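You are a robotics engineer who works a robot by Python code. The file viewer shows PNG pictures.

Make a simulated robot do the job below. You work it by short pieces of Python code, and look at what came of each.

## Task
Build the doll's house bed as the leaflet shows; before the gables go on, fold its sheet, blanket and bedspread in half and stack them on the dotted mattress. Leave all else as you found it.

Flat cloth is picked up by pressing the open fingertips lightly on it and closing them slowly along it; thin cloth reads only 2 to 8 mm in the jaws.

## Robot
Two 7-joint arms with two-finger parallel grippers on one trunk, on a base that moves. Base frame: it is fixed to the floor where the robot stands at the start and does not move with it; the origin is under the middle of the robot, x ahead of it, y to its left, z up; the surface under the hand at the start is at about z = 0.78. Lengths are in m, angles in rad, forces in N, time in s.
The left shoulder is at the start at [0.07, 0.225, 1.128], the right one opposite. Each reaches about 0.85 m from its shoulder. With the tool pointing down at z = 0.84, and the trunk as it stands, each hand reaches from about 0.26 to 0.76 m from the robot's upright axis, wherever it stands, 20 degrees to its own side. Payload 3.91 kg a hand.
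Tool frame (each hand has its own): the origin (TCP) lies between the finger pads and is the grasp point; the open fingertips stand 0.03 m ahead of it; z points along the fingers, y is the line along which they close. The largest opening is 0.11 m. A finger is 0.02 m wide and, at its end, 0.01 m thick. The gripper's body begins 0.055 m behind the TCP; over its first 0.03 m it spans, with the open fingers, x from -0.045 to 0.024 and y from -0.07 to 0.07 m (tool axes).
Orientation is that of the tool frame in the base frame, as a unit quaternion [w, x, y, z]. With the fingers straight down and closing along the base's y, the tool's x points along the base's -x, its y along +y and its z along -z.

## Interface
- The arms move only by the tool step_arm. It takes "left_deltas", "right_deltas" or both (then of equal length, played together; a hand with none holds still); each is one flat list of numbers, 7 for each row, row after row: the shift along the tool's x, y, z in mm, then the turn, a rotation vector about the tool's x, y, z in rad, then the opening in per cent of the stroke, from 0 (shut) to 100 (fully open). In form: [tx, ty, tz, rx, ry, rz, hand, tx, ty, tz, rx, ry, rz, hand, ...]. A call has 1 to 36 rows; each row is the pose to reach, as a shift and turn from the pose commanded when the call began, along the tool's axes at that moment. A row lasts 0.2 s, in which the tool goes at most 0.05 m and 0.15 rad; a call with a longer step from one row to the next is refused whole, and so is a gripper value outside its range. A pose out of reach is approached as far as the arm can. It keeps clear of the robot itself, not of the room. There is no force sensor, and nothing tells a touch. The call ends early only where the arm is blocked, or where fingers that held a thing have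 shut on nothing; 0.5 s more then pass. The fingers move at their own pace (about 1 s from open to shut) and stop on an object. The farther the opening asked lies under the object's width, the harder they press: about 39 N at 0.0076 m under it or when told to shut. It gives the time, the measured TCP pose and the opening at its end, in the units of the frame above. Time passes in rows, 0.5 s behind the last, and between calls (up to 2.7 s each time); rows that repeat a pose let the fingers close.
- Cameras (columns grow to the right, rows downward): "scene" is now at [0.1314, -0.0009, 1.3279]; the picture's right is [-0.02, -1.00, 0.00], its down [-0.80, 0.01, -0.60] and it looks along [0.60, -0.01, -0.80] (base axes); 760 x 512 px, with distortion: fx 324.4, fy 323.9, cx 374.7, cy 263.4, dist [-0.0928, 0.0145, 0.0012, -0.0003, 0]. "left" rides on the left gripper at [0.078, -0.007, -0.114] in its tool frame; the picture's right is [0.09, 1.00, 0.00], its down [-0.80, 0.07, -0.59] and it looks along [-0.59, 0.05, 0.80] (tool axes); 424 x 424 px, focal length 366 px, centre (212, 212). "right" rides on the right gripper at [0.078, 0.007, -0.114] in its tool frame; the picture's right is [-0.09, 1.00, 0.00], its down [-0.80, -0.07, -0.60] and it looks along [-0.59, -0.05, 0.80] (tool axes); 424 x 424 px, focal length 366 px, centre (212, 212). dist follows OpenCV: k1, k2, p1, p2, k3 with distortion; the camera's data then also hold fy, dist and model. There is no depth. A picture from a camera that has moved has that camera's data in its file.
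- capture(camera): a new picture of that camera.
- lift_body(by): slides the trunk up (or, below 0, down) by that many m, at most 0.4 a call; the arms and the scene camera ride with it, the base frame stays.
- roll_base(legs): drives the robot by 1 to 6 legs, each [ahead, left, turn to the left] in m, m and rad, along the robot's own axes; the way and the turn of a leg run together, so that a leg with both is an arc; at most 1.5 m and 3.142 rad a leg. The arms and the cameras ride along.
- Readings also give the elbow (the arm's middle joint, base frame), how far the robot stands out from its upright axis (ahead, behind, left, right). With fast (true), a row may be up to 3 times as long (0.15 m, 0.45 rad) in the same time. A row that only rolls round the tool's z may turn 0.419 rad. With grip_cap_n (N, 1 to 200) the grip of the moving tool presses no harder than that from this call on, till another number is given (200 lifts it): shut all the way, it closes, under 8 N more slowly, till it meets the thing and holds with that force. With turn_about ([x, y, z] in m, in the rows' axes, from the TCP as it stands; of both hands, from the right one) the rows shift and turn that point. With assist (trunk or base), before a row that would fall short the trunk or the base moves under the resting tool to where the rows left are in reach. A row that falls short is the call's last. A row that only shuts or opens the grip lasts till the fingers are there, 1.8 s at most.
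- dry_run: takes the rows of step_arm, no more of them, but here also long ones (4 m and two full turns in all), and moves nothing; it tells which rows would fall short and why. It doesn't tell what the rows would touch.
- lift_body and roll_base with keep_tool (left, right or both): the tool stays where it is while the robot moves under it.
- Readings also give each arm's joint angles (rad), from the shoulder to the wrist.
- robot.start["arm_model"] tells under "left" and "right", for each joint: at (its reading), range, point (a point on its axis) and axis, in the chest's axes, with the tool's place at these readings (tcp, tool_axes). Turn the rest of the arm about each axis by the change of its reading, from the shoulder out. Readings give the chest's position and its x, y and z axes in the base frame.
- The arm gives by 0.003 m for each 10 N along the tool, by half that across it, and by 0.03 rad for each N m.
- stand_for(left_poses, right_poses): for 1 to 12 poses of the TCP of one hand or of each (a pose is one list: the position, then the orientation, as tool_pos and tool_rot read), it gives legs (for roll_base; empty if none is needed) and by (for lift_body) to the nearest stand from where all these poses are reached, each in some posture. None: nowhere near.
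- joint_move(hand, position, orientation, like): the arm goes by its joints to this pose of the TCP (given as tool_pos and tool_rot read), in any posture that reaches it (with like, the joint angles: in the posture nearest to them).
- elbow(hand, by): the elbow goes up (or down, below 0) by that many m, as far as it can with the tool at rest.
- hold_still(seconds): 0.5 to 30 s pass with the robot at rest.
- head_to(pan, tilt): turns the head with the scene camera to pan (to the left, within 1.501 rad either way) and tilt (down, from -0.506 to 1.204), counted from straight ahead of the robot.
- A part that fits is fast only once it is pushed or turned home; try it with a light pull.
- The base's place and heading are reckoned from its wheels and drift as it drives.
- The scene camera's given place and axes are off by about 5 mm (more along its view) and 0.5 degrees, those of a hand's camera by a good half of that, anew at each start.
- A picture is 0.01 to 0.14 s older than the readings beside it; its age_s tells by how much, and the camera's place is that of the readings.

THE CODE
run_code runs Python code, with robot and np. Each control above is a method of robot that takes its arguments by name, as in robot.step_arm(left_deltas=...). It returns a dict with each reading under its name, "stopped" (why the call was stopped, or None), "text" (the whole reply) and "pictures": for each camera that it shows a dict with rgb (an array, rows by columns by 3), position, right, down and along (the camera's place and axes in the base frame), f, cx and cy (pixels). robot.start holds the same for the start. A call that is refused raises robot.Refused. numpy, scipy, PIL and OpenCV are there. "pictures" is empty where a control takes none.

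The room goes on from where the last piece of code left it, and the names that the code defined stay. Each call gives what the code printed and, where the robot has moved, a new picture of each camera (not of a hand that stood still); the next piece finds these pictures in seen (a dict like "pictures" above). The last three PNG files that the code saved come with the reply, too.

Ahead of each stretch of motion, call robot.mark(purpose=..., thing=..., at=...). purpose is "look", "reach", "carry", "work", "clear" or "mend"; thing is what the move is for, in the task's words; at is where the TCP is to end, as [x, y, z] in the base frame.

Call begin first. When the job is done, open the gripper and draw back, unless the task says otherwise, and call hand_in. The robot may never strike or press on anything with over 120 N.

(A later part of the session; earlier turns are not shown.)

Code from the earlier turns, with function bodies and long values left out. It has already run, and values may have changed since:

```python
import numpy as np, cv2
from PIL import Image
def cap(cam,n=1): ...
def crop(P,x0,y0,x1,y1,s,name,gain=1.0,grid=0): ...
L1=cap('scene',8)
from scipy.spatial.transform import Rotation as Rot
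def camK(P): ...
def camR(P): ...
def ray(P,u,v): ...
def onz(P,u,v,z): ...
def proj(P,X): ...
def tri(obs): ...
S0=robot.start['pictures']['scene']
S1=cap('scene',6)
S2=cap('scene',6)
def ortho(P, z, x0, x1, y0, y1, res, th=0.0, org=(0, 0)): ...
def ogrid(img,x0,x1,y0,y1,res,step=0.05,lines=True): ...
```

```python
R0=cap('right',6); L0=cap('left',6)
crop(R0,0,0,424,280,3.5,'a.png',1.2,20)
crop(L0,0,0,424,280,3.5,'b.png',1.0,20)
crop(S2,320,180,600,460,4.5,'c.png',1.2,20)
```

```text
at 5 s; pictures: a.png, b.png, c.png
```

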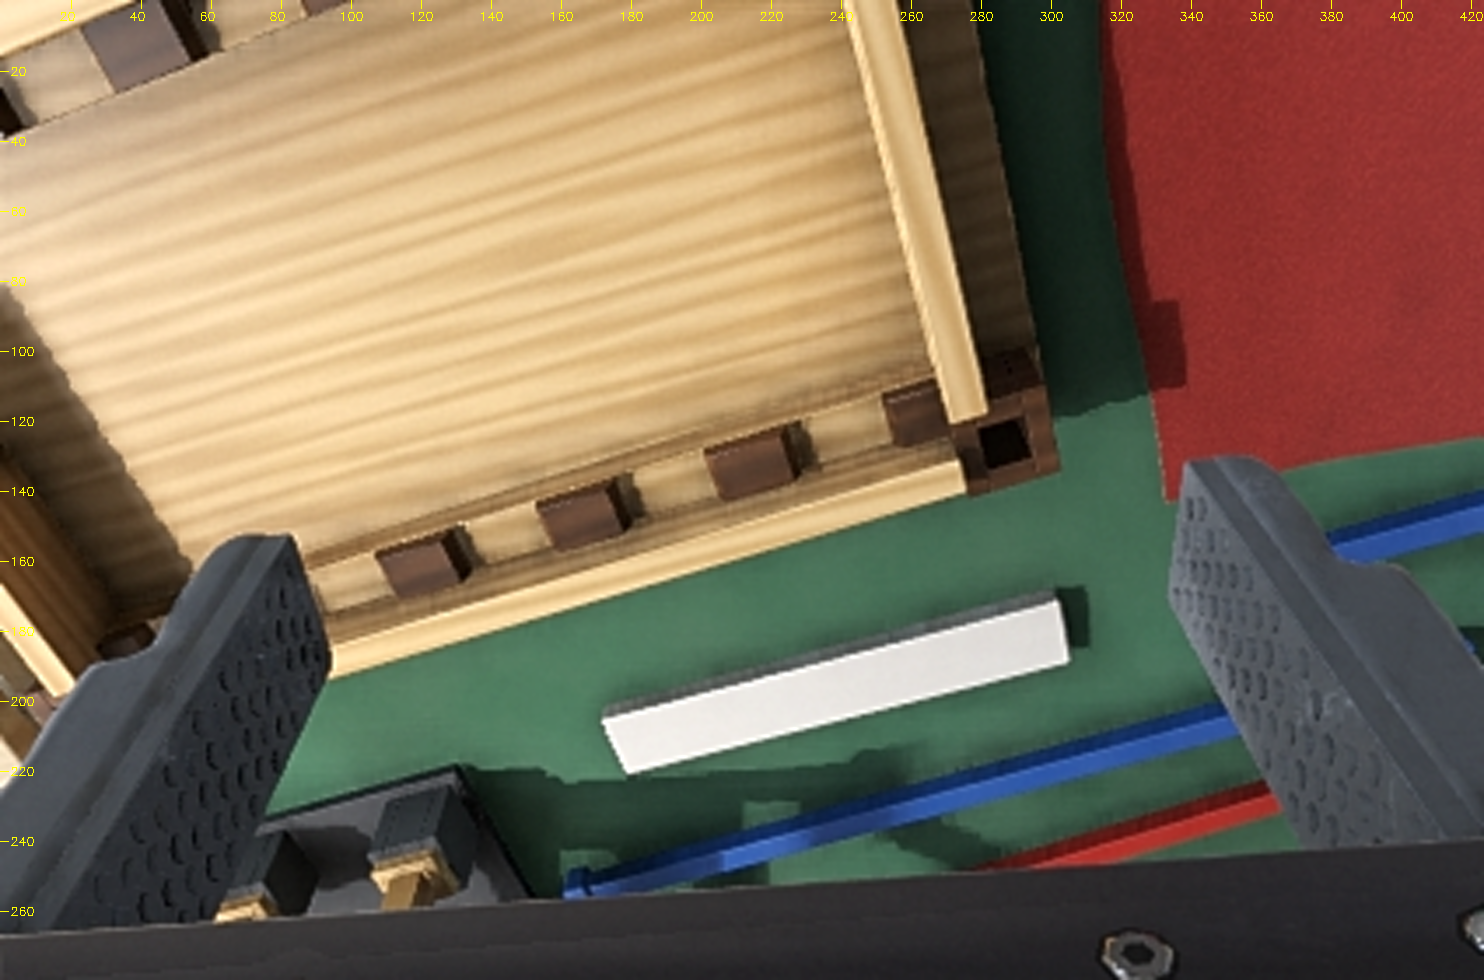

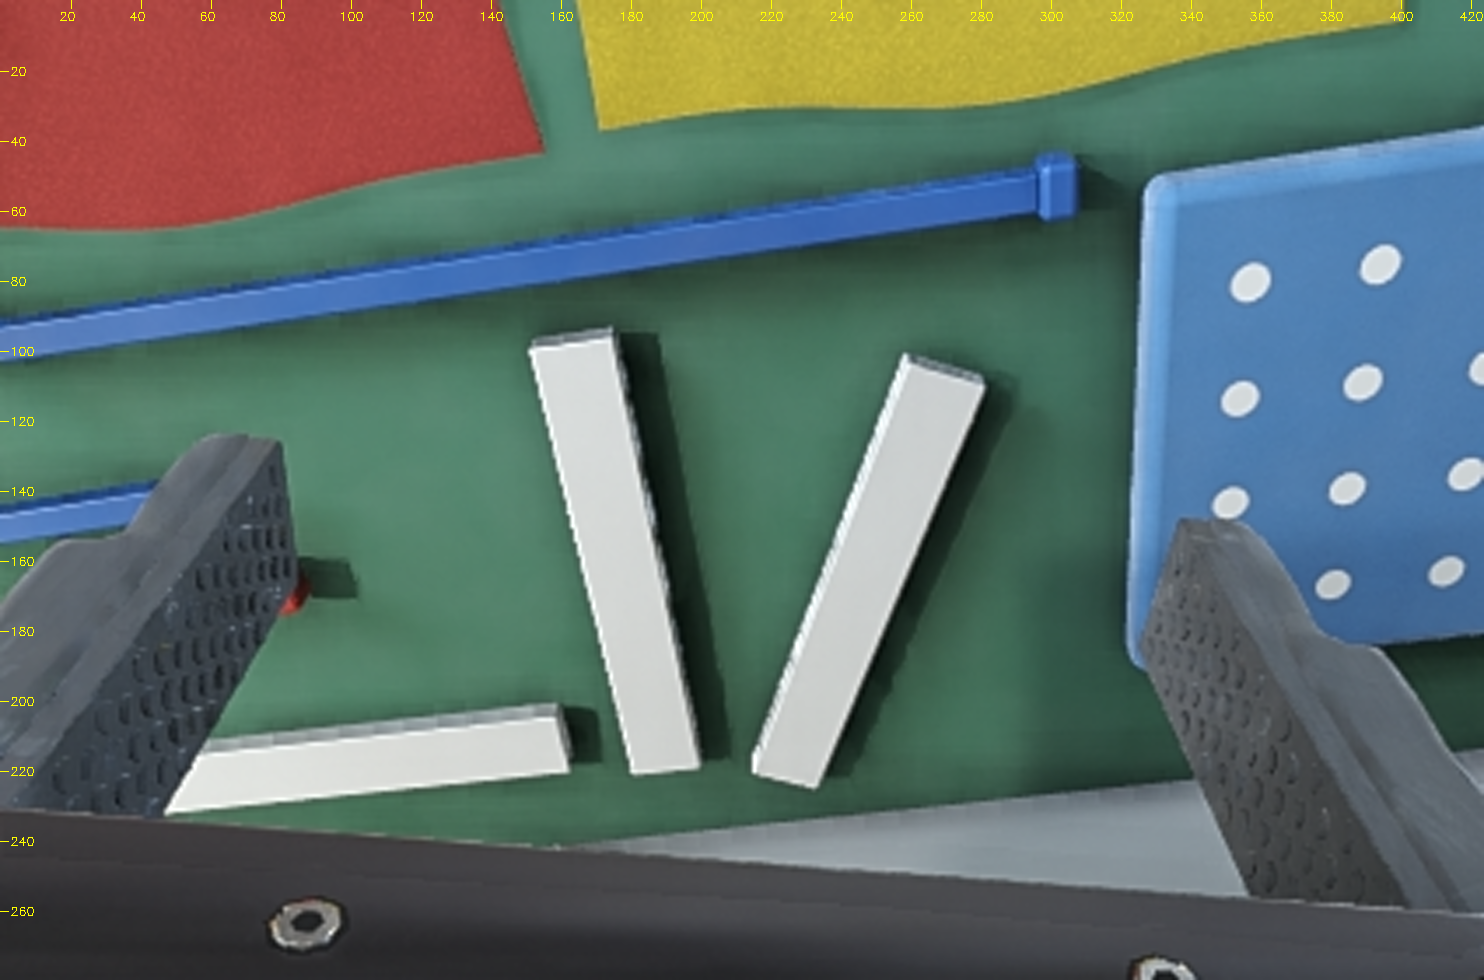

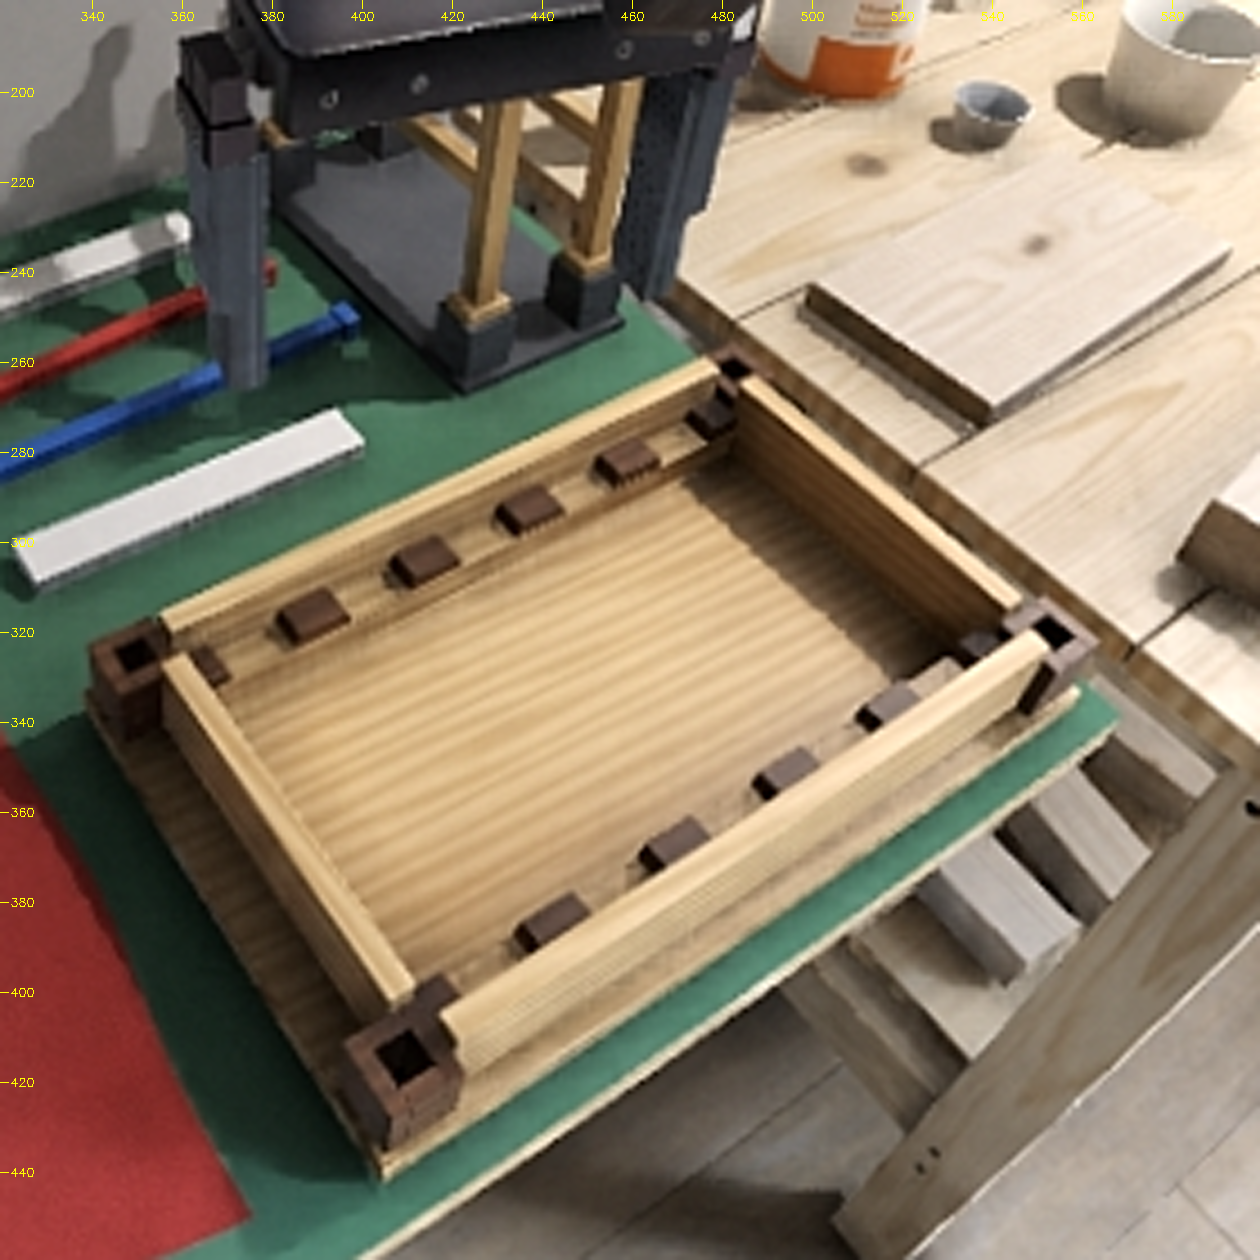

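```python
def multi(items,name,s=8,h=16,gain=1.3,cols=5):
    tiles=[]
    for it in items:
        P,u,v=it[:3]
        a=cv2.copyMakeBorder(P['rgb'],60,60,60,60,cv2.BORDER_CONSTANT)
        x0=int(round(u))-h; y0=int(round(v))-h
        t=a[y0+60:y0+2*h+61,x0+60:x0+2*h+61].astype(np.float32)
        t=np.clip(t*gain,0,255).astype(np.uint8)
        t=cv2.resize(t,None,fx=s,fy=s,interpolation=cv2.INTER_CUBIC)
        X=int((u-x0+0.5)*s); Y=int((v-y0+0.5)*s)
        cv2.drawMarker(t,(X,Y),(0,255,255),cv2.MARKER_CROSS,9,1)
        cv2.putText(t,'%.1f,%.1f'%(u,v)+(' '+str(it[3]) if len(it)>3 else ''),(3,12),0,0.45,(255,255,0),1)
        tiles.append(cv2.copyMakeBorder(t,1,1,1,1,cv2.BORDER_CONSTANT))
    while len(tiles)%cols: tiles.append(np.zeros_like(tiles[0]))
    Image.fromarray(np.vstack([np.hstack(tiles[i:i+cols]) for i in range(0,len(tiles),cols)])).save(name)
pts={'redFR':[(S0,379,260),(S1,559,305.5),(S2,313,329),(R0,332.5,142.5)],
'redFL':[(S0,261.5,283),(S1,442,255),(S2,191,381.5),(L0,155,43)],
'yelFR':[(S0,251,287),(S1,432.5,252),(S2,180.5,388),(L0,171,36.5)],
'shelf':[(S0,398,78),(S1,727,144),(S2,296.5,157),(L1,498,392)],
'leafBR':[(S0,384,72),(S1,712,129),(S2,279,152),(L1,483,383)]}
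TH=0.245
def T(X): 
    X=np.array(X,float); c,s=np.cos(TH),np.sin(TH); return np.stack([c*X[...,0]+s*X[...,1],-s*X[...,0]+c*X[...,1],X[...,2]],-1)
def W(X):
    X=np.array(X,float); c,s=np.cos(TH),np.sin(TH); return np.stack([c*X[...,0]-s*X[...,1],s*X[...,0]+c*X[...,1],X[...,2]],-1)
np.set_printoptions(precision=4,suppress=True,linewidth=160)
for k,o in pts.items():
    X,e=tri(o); print(k,X,T(X),e)
multi([o for k in pts for o in pts[k]],'a.png',cols=4)
```

```text
redFR [ 0.5637 -0.0175  0.7714] [ 0.5427 -0.1537  0.7714] [array([-0.4, -0.2]), array([-0.1,  2.7]), array([-0.7, -0.9]), array([0.8, 1.2])]
redFL [0.5046 0.2274 0.775 ] [0.5447 0.0983 0.775 ] [array([-0.6, -0. ]), array([-0.3,  1.3]), array([-0.7, -0.6]), array([-1. ,  1.1])]
yelFR [0.4952 0.2462 0.7766] [0.5402 0.1187 0.7766] [array([-0.1, -0.5]), array([-0.4,  1.6]), array([-1.1, -0.7]), array([-0.5,  0.6])]
shelf [ 0.6449 -0.0475  1.1186] [ 0.6141 -0.2025  1.1186] [array([ 1.1, -0. ]), array([0.5, 3.4]), array([-1.3, -2.1]), array([-2.,  0.])]
leafBR [ 0.6584 -0.0244  1.1236] [ 0.6328 -0.1834  1.1236] [array([-0.3, -0.9]), array([0.8, 2.6]), array([ 0.6, -1.4]), array([-2.2,  0.4])]
at 5 s; pictures: a.png
```

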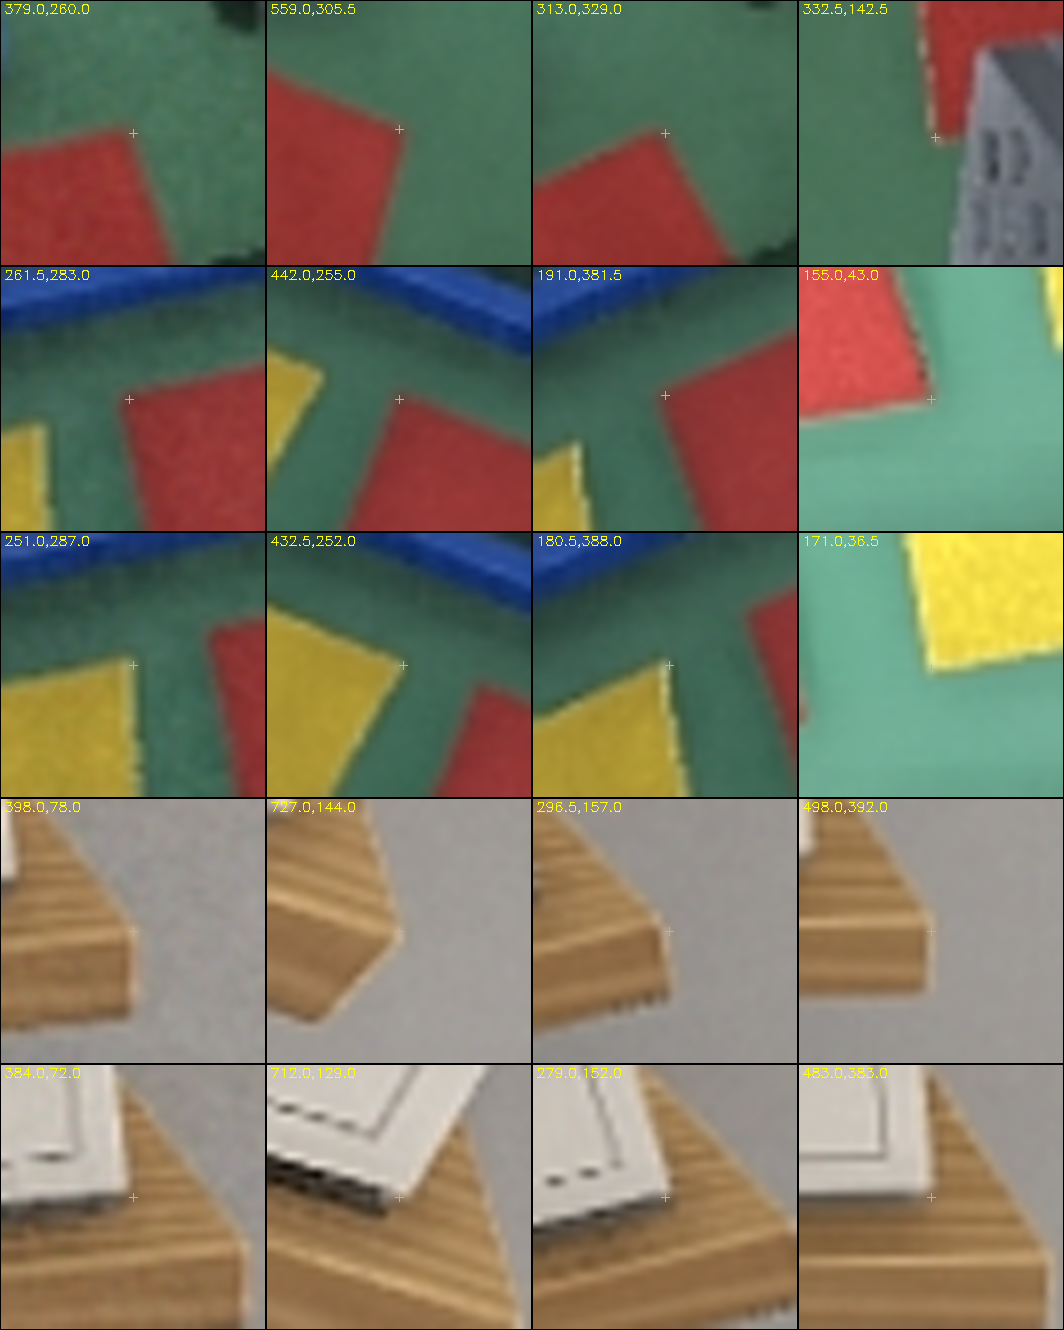

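```python
from scipy.optimize import least_squares
from scipy.sparse import lil_matrix
S0=dict(S0); 
for P,c in ((S0,'scene'),(S1,'scene'),(S2,'scene'),(L1,'scene'),(R0,'right'),(L0,'left')): P['cam']=c
CAL={'scene':np.zeros(6),'left':np.zeros(6),'right':np.zeros(6)}
def fix(P,cal=None):
    c=(cal or CAL)[P['cam']]
    raw=P.get('raw',P)
    R=camR(raw)
    R2=Rot.from_rotvec(c[:3]).as_matrix()@R
    Q=dict(P); Q['raw']={k:raw[k] for k in ('position','right','down','along')}
    Q['position']=np.array(raw['position'])+R.T@c[3:]
    Q['right'],Q['down'],Q['along']=R2
    return Q
sift=cv2.SIFT_create(contrastThreshold=0.015)
def feats(P):
    if 'kp' not in P:
        g=cv2.cvtColor(P['rgb'],cv2.COLOR_RGB2GRAY)
        g=cv2.resize(g,None,fx=2,fy=2,interpolation=cv2.INTER_CUBIC)
        k,d=sift.detectAndCompute(g,None)
        P['kp']=(np.array([x.pt for x in k])-0.25+0.5)/2-0.5; P['des']=d
    return P['kp'],P['des']
def match(P,Q,ratio=0.75,tol=5):
    k1,d1=feats(P); k2,d2=feats(Q)
    m=cv2.BFMatcher().knnMatch(d1,d2,k=2)
    out=[]; Pf,Qf=fix(P),fix(Q)
    for a,b in m:
        if a.distance<ratio*b.distance:
            o=[(Pf,*k1[a.queryIdx]),(Qf,*k2[a.trainIdx])]
            X,e=tri(o)
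            if np.abs(e).max()<tol and 0.08<np.linalg.norm(X-Pf['position'])<4: out.append([(P,*k1[a.queryIdx]),(Q,*k2[a.trainIdx])])
    return out
tracks=[]
for A,B in ((S0,S1),(S0,S2),(S0,L1),(S1,S2),(S1,L1),(S2,L1)):
    m=match(A,B); print(len(m)); tracks+=m
```

```text
338
710
162
261
143
246
at 5 s; pictures: none, as the robot has not moved
```

```python
def norm_uv(P,u,v):
    d=np.array(P.get('dist',np.zeros(5)),float)
    return cv2.undistortPointsIter(np.array([[[u,v]]],float),camK(P),d,None,None,(3,50,1e-9))[0,0]
CN=['scene','left','right']
def ba(tracks,weights=None,extra=None,verbose=True):
    ti=[];ci=[];Rs=[];Ps=[];n=[];fs=[];w=[]
    cache={}
    for i,t in enumerate(tracks):
        for P,u,v in t:
            raw=P.get('raw',P)
            if id(raw) not in cache: cache[id(raw)]=camR(raw)
            ti.append(i);ci.append(CN.index(P['cam']));Rs.append(cache[id(raw)]);Ps.append(raw['position']);n.append(norm_uv(P,u,v));fs.append(P['f']);w.append(1 if weights is None else weights[i])
    ti=np.array(ti);ci=np.array(ci);Rs=np.array(Rs);Ps=np.array(Ps,float);n=np.array(n);fs=np.array(fs);w=np.array(w)
    h=np.c_[n,np.ones(len(n))]; h/=np.linalg.norm(h,axis=1)[:,None]
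    sig=np.array([[.008]*3+[.004,.004,.008],[.005]*3+[.0025,.0025,.004],[.005]*3+[.0025,.0025,.004]]).ravel()
    def solve(x):
        c=x.reshape(3,6)
        dR=Rot.from_rotvec(c[:,:3]).as_matrix()
        R=dR[ci]@Rs; O=Ps+np.einsum('nji,nj->ni',Rs,c[ci,3:])
        r=np.einsum('nji,nj->ni',R,h)
        M=np.eye(3)-r[:,:,None]*r[:,None,:]
        ww=np.ones(len(ti))
        for it in range(2):
            A=np.zeros((len(tracks),3,3)); b=np.zeros((len(tracks),3))
            np.add.at(A,ti,M*ww[:,None,None]); np.add.at(b,ti,np.einsum('nij,nj->ni',M,O)*ww[:,None])
            X=np.linalg.solve(A,b[...,None])[...,0]
            ww=1/np.maximum(((X[ti]-O)**2).sum(1),0.005)
        Y=np.einsum('nij,nj->ni',R,X[ti]-O)
        e=(Y[:,:2]/Y[:,2:]-n)*fs[:,None]
        return X,e
    def f(x):
        X,e=solve(x)
        m=np.linalg.norm(e,axis=1)/0.4
        rw=np.sqrt(np.log1p(m*m/2)*2)/np.maximum(m,1e-9)
        out=[(e/0.4*(rw*w)[:,None]).ravel(),x/sig]
        if extra: out.append(np.ravel(extra(X,dict(zip(CN,x.reshape(3,6))))))
        return np.concatenate(out)
    x0=np.concatenate([CAL[k] for k in CN])
    s=least_squares(f,x0,x_scale=sig)
    X,e=solve(s.x)
    sd=np.sqrt(np.diag(np.linalg.inv(s.jac.T@s.jac)))
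    if verbose:
        for k,a,b in zip(CN,s.x.reshape(3,6),sd.reshape(3,6)): print(k,a*1000,'+-',(b*1000).round(1))
        print('median err',np.median(np.linalg.norm(e,axis=1)))
    return dict(zip(CN,s.x.reshape(3,6))),X,e,ti
man={'redFR':[(S0,378,259.3),(S1,559.7,305.8),(S2,312.6,328.7),(R0,332.5,142.9)],
'redFL':[(S0,260.5,282.8),(S1,441.8,254.3),(S2,190.4,381.5),(L0,155.2,43)],
'yelFR':[(S0,250.8,286.2),(S1,432.3,251.8),(S2,180.2,387.5),(L0,170.8,37)],
'shelf':[(S0,398,77.6),(S1,727,144.3),(S2,295.7,156.3),(L1,498,390.7)],
'leafBR':[(S0,383.5,71.3),(S1,712.8,129),(S2,279.4,151.8),(L1,483,382.5)]}
# mattress dots by centroid
def cen(P,u,v,r=5):
    g=P['rgb'][...,0].astype(float)
    for it in range(3):
        x0,y0=int(round(u))-r,int(round(v))-r
        t=g[y0:y0+2*r+1,x0:x0+2*r+1]; lo=np.percentile(t,20); w=np.clip((t-lo)/(t.max()-lo)-0.2,0,0.6)
        yy,xx=np.mgrid[:2*r+1,:2*r+1]; u=x0+(w*xx).sum()/w.sum(); v=y0+(w*yy).sum()/w.sum()
    return u,v
for i,(u,v) in enumerate([(357,80),(394,75),(354,113),(389,109),(384.5,139),(380,166),(413,163)]):
    u,v=cen(L0,u,v,8); X=onz(L0,u,v,0.798)
    o=[(L0,u,v)]
    for P in (S0,S1,S2):
        a,b=proj(P,X)[0]; o.append((P,*cen(P,a,b,4)))
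    man['dot%d'%i]=o
tr=list(man.values())+tracks
CAL,X,e,ti=ba(tr,[1]*len(man)+[0.5]*len(tracks))
for i,k in enumerate(man): print(k,X[i],T(X[i]),np.abs(e[ti==i]).max().round(1))
```

```text
scene [-1.6287 -0.515  -9.181  -0.5028 -0.1224 -1.1362] +- [0.5 0.4 0.2 0.3 0.3 0.9]
left [ 3.0424 -1.2996  4.2635 -0.32    1.8259 -0.6301] +- [4.2 3.5 2.9 2.  1.9 2.8]
right [ 1.6572 -3.2556 -1.1589  1.5566  0.9158 -0.8884] +- [4.  4.2 4.8 2.2 2.  3.9]
median err 0.15596583257275384
redFR [ 0.5618 -0.0165  0.777 ] [ 0.541  -0.1523  0.777 ] 0.3
redFL [0.5058 0.2285 0.7793] [0.5461 0.099  0.7793] 0.2
yelFR [0.4973 0.2465 0.7806] [0.5423 0.1185 0.7806] 0.4
shelf [ 0.6451 -0.0486  1.1197] [ 0.614  -0.2037  1.1197] 0.6
leafBR [ 0.6542 -0.0258  1.1265] [ 0.6284 -0.1837  1.1265] 0.5
dot0 [0.5186 0.4607 0.8043] [0.6148 0.3211 0.8043] 0.1
dot1 [0.5092 0.5005 0.8044] [0.6154 0.3621 0.8044] 0.1
dot2 [0.557  0.4696 0.8047] [0.6543 0.3205 0.8047] 0.2
dot3 [0.5477 0.5096 0.8045] [0.655  0.3616 0.8045] 0.1
dot4 [0.5863 0.5189 0.8043] [0.6946 0.3612 0.8043] 0.1
dot5 [0.6251 0.5279 0.8044] [0.7345 0.3605 0.8044] 0.1
dot6 [0.6157 0.5686 0.8039] [0.7352 0.4023 0.8039] 0.0
at 5 s; pictures: none, as the robot has not moved
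```

```python
S0,S1,S2,L1,R0,L0=[fix(P) for P in (S0,S1,S2,L1,R0,L0)]
def oT(P,z,u0,u1,v0,v1,res,name=None,step=0.05,gain=1.2,lines=True):
    o=ortho(P,z,u0,u1,v0,v1,res,TH)
    o=np.clip(o*float(gain),0,255).astype(np.uint8)
    o=ogrid(o,u0,u1,v0,v1,res,step,lines)
    if name: Image.fromarray(o).save(name)
    return o
oT(S0,0.78,0.15,0.95,-0.7,0.75,0.001,'a.png',0.1)
crop(S2,0,0,420,330,3.5,'b.png',1.5,20)
crop(L1,420,340,760,512,4,'c.png',1.5,20)
```

```text
at 5 s; pictures: a.png, b.png, c.png
```

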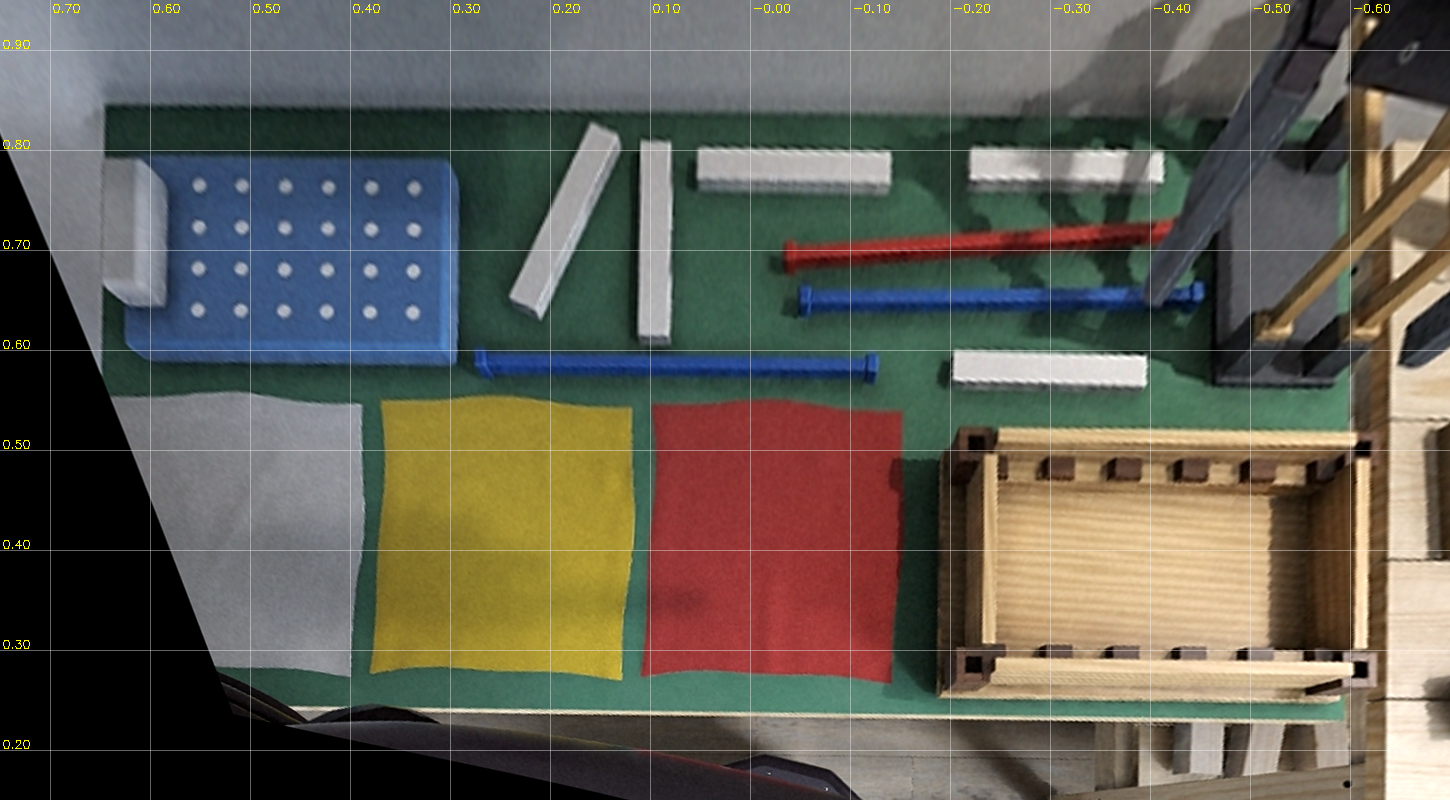

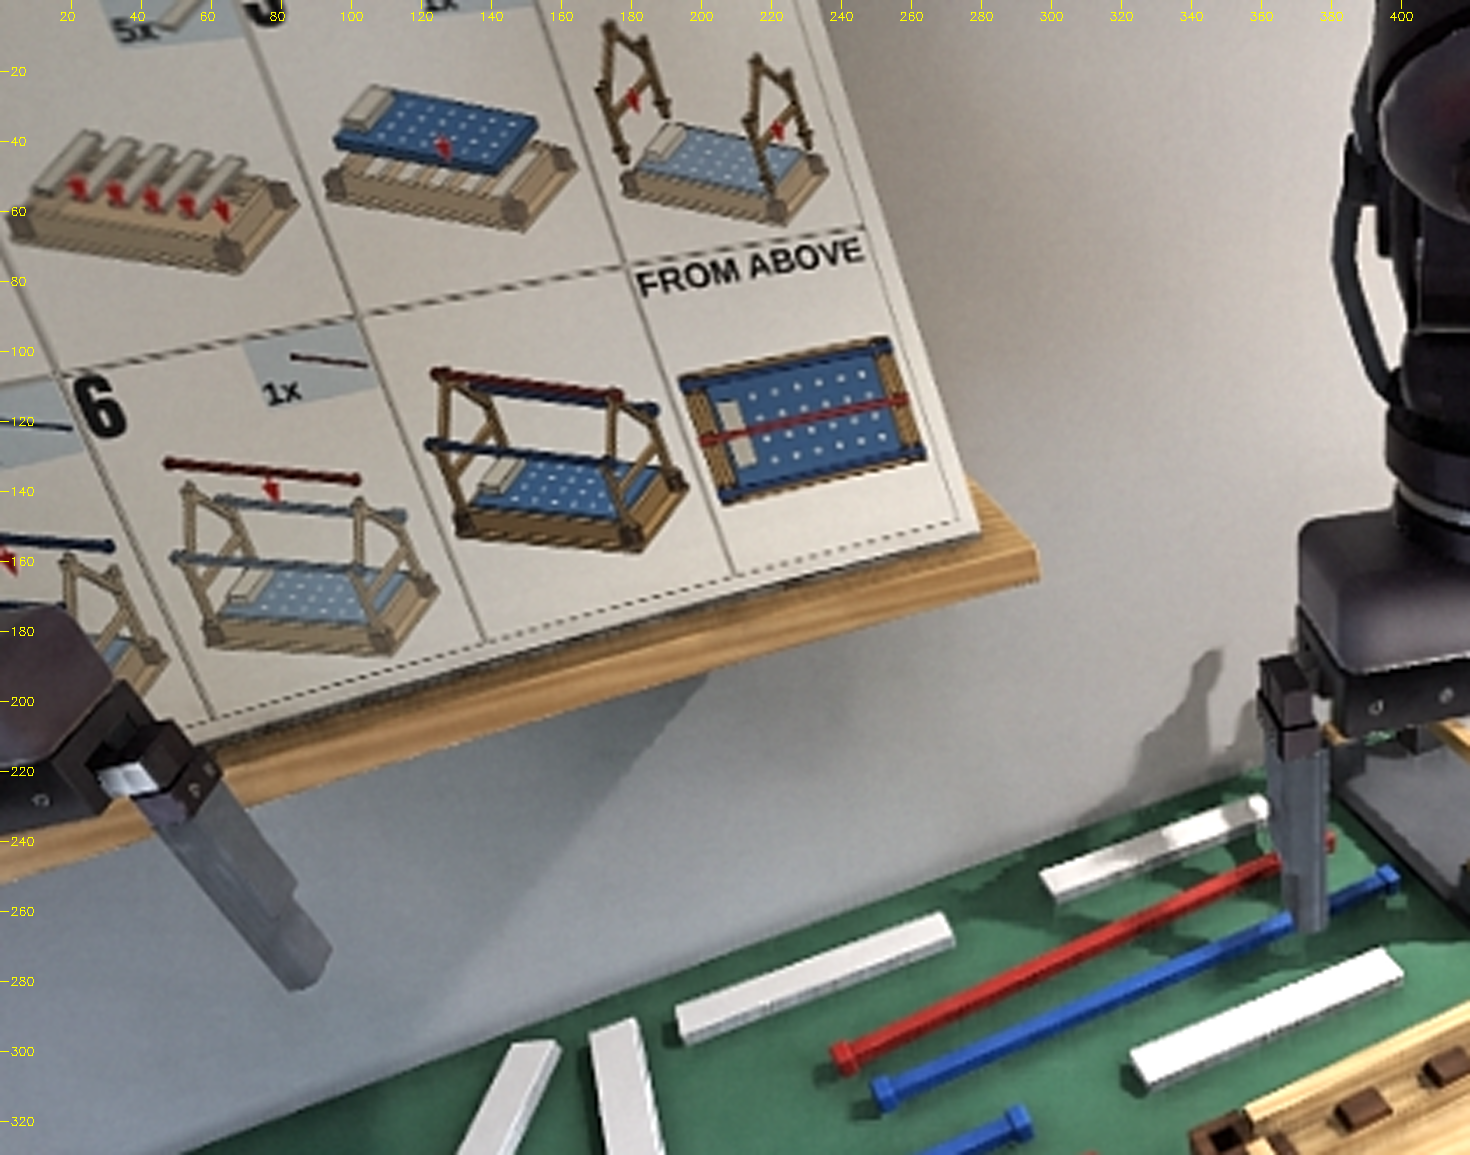

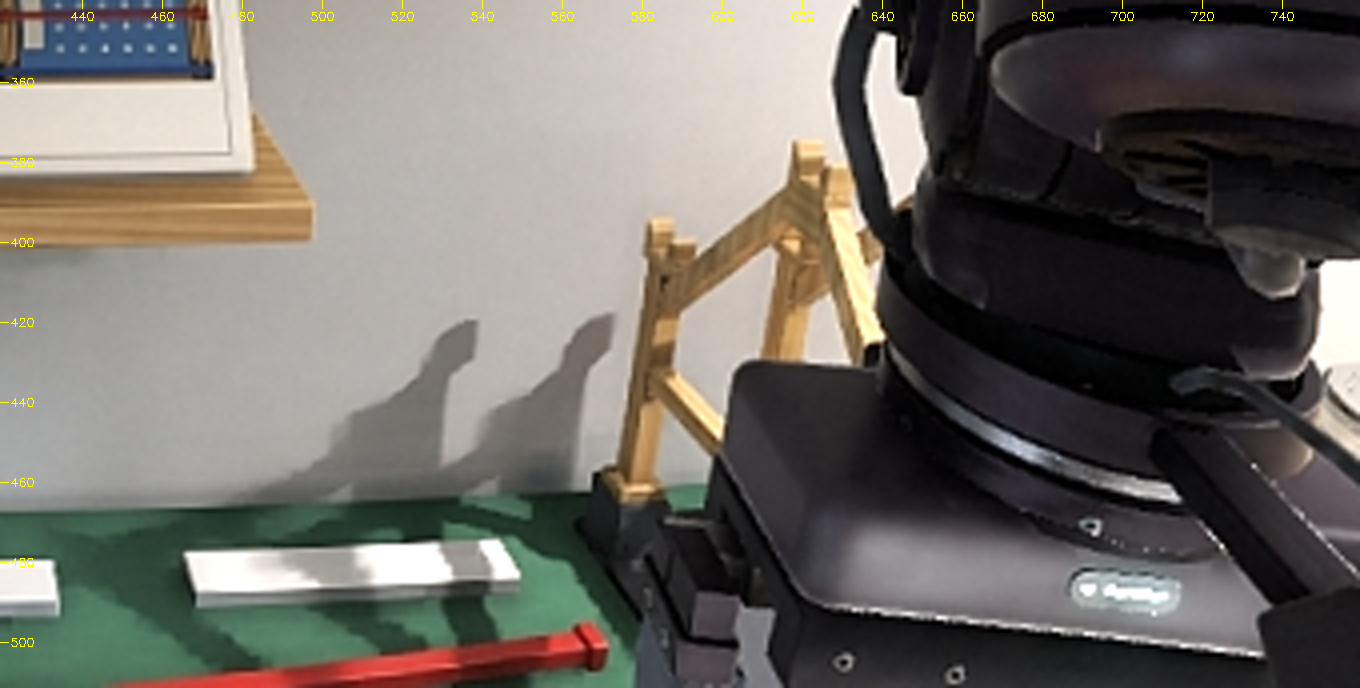

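```python
TH=0.233
crop(S0,395,215,655,395,5.5,'a.png',1.3,10)
crop(R0,90,80,330,230,6,'b.png',1.4,10)
crop(S1,535,280,760,512,5,'c.png',1.3,10)
```

```text
at 5 s; pictures: a.png, b.png, c.png
```

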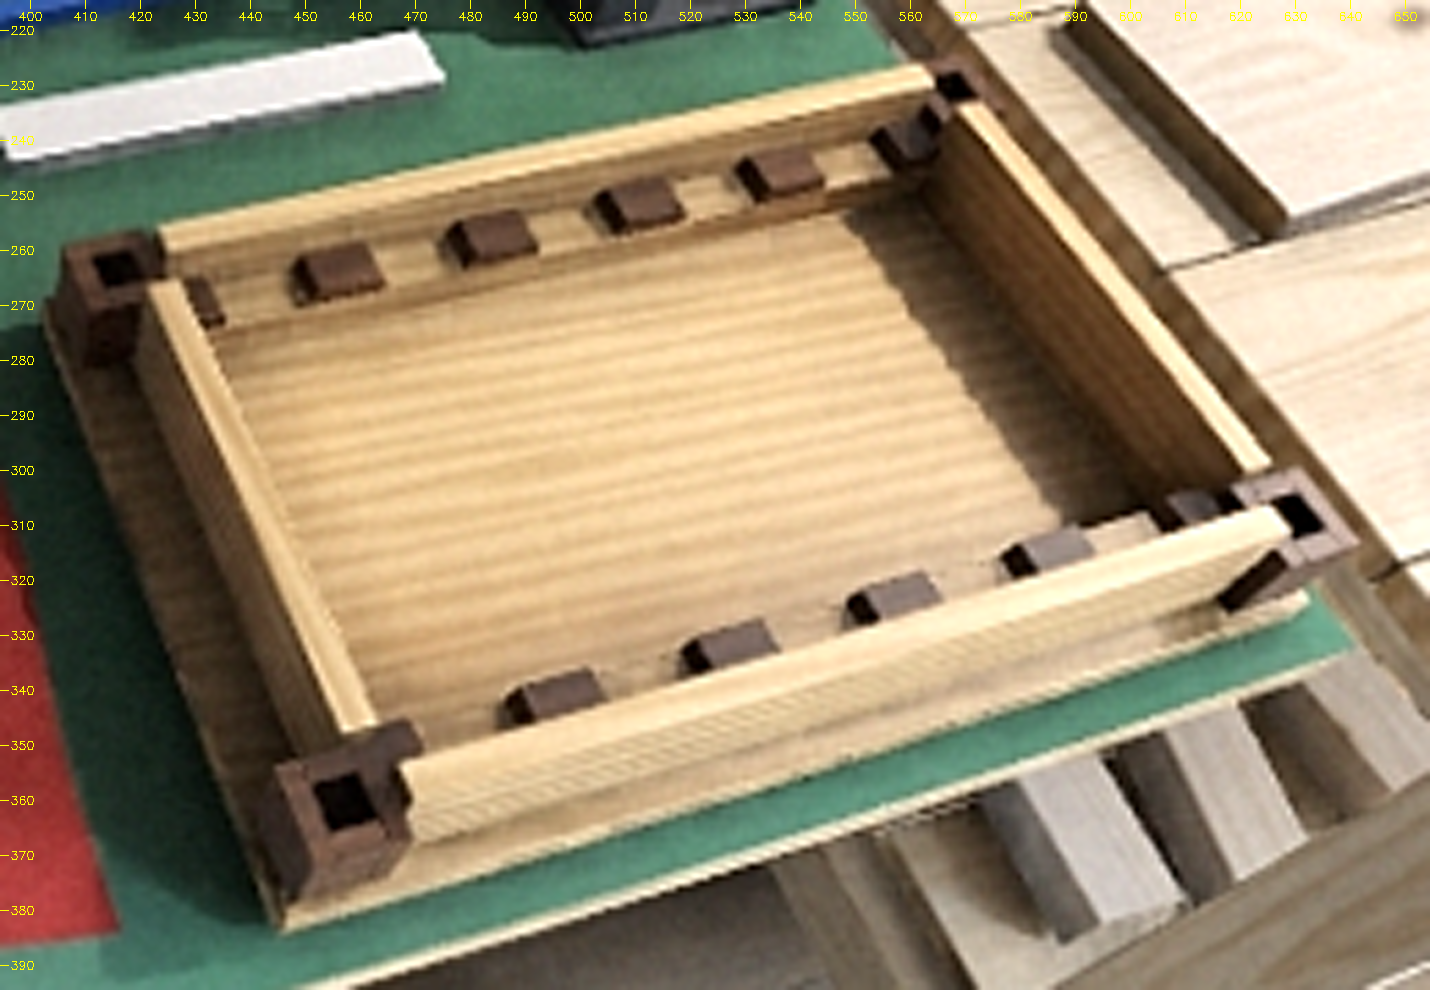

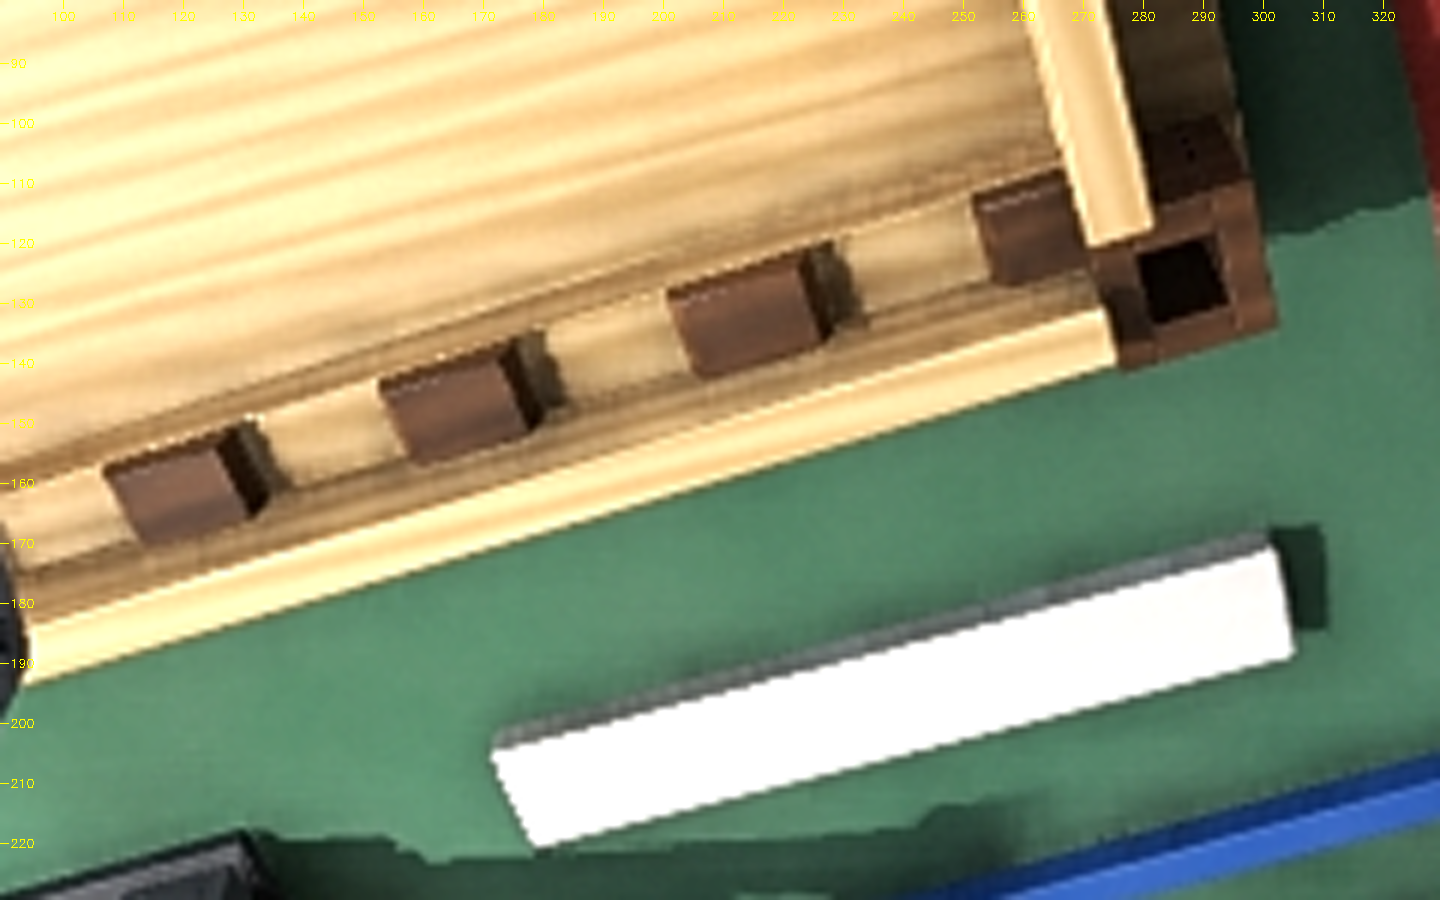

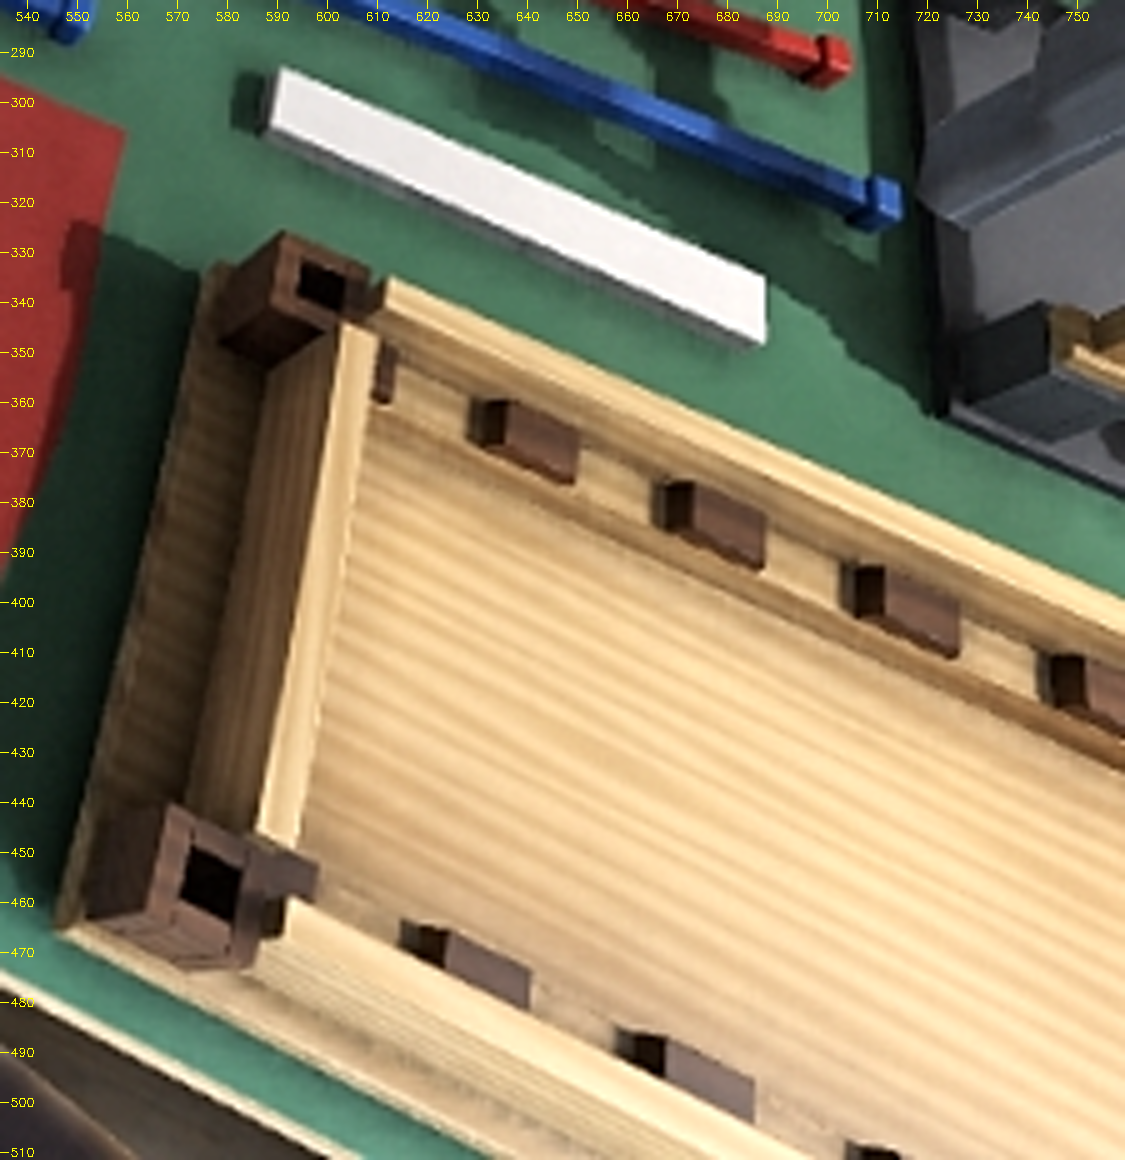

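```python
def tp(P,x0,y0,s,X,Y): return (P,x0+X/s-0.5,y0+Y/s-0.5)
a=lambda X,Y: tp(S0,395,215,5.5,X,Y); b=lambda X,Y: tp(R0,90,80,6,X,Y); c=lambda X,Y: tp(S1,535,280,5,X,Y)
m2={'sockFL':[a(120,268),b(1183,279),c(326,285)],
'sockFLcornerFL':[a(62,245),b(1279,326),c(283,231)],
'sockNL':[a(344,800),c(212,886),tp(S2,320,180,4.5,403,1057)],
'sockNR':[a(1294,513),tp(S2,320,180,4.5,1051,634)],
'sockFR':[a(955,84),tp(S2,320,180,4.5,733,368)],
'railF_L_out':[a(158,229),b(1116,362),c(386,277)],
'railF_L_in':[a(164,250),b(1103,311),c(385,303)],
'endL_in':[a(180,281),b(1090,246),c(377,337)],
'endL_out':[a(148,286),b(1154,229),c(343,323)],
'sp1_nearR':[a(384,286),b(666,290),c(573,485)],
'sp1_nearL':[a(322,297),b(796,254),c(503,451)],
's5_FL':[b(1295,652),c(281,66)],
's5_NL':[a(8,160),b(1275,548),c(271,126)],
's5_NR':[a(445,77),b(492,751),c(765,344)],
's5_FR':[a(416,30),b(538,849),c(766,277)],
'baseNL':[a(283,934),c(57,933)],
}
for k,o in m2.items():
    X,e=tri(o); print(k,T(X),np.abs(e).max())
```

```text
sockFL [ 0.4736 -0.2029  0.8326] 0.3
sockFLcornerFL [ 0.4898 -0.1872  0.8301] 0.2
sockNL [ 0.2715 -0.1996  0.8384] 0.3
sockNR [ 0.2695 -0.5389  0.844 ] 0.3
sockFR [ 0.4581 -0.5293  0.8549] 0.0
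railF_L_out [ 0.4826 -0.2191  0.8386] 0.4
railF_L_in [ 0.472  -0.2187  0.8394] 0.5
endL_in [ 0.4584 -0.2185  0.8391] 0.3
endL_out [ 0.4583 -0.2069  0.8398] 0.5
sp1_nearR [ 0.4518 -0.2985  0.8164] 0.3
sp1_nearL [ 0.4499 -0.2719  0.8217] 0.3
s5_FL [ 0.5936 -0.1934  0.7901] 0.2
s5_NL [ 0.5639 -0.1928  0.7907] 0.5
s5_NR [ 0.5601 -0.3815  0.7916] 0.3
s5_FR [ 0.5908 -0.3825  0.7907] 0.2
baseNL [ 0.2533 -0.1832  0.7869] 0.2
at 5 s; pictures: none, as the robot has not moved
```

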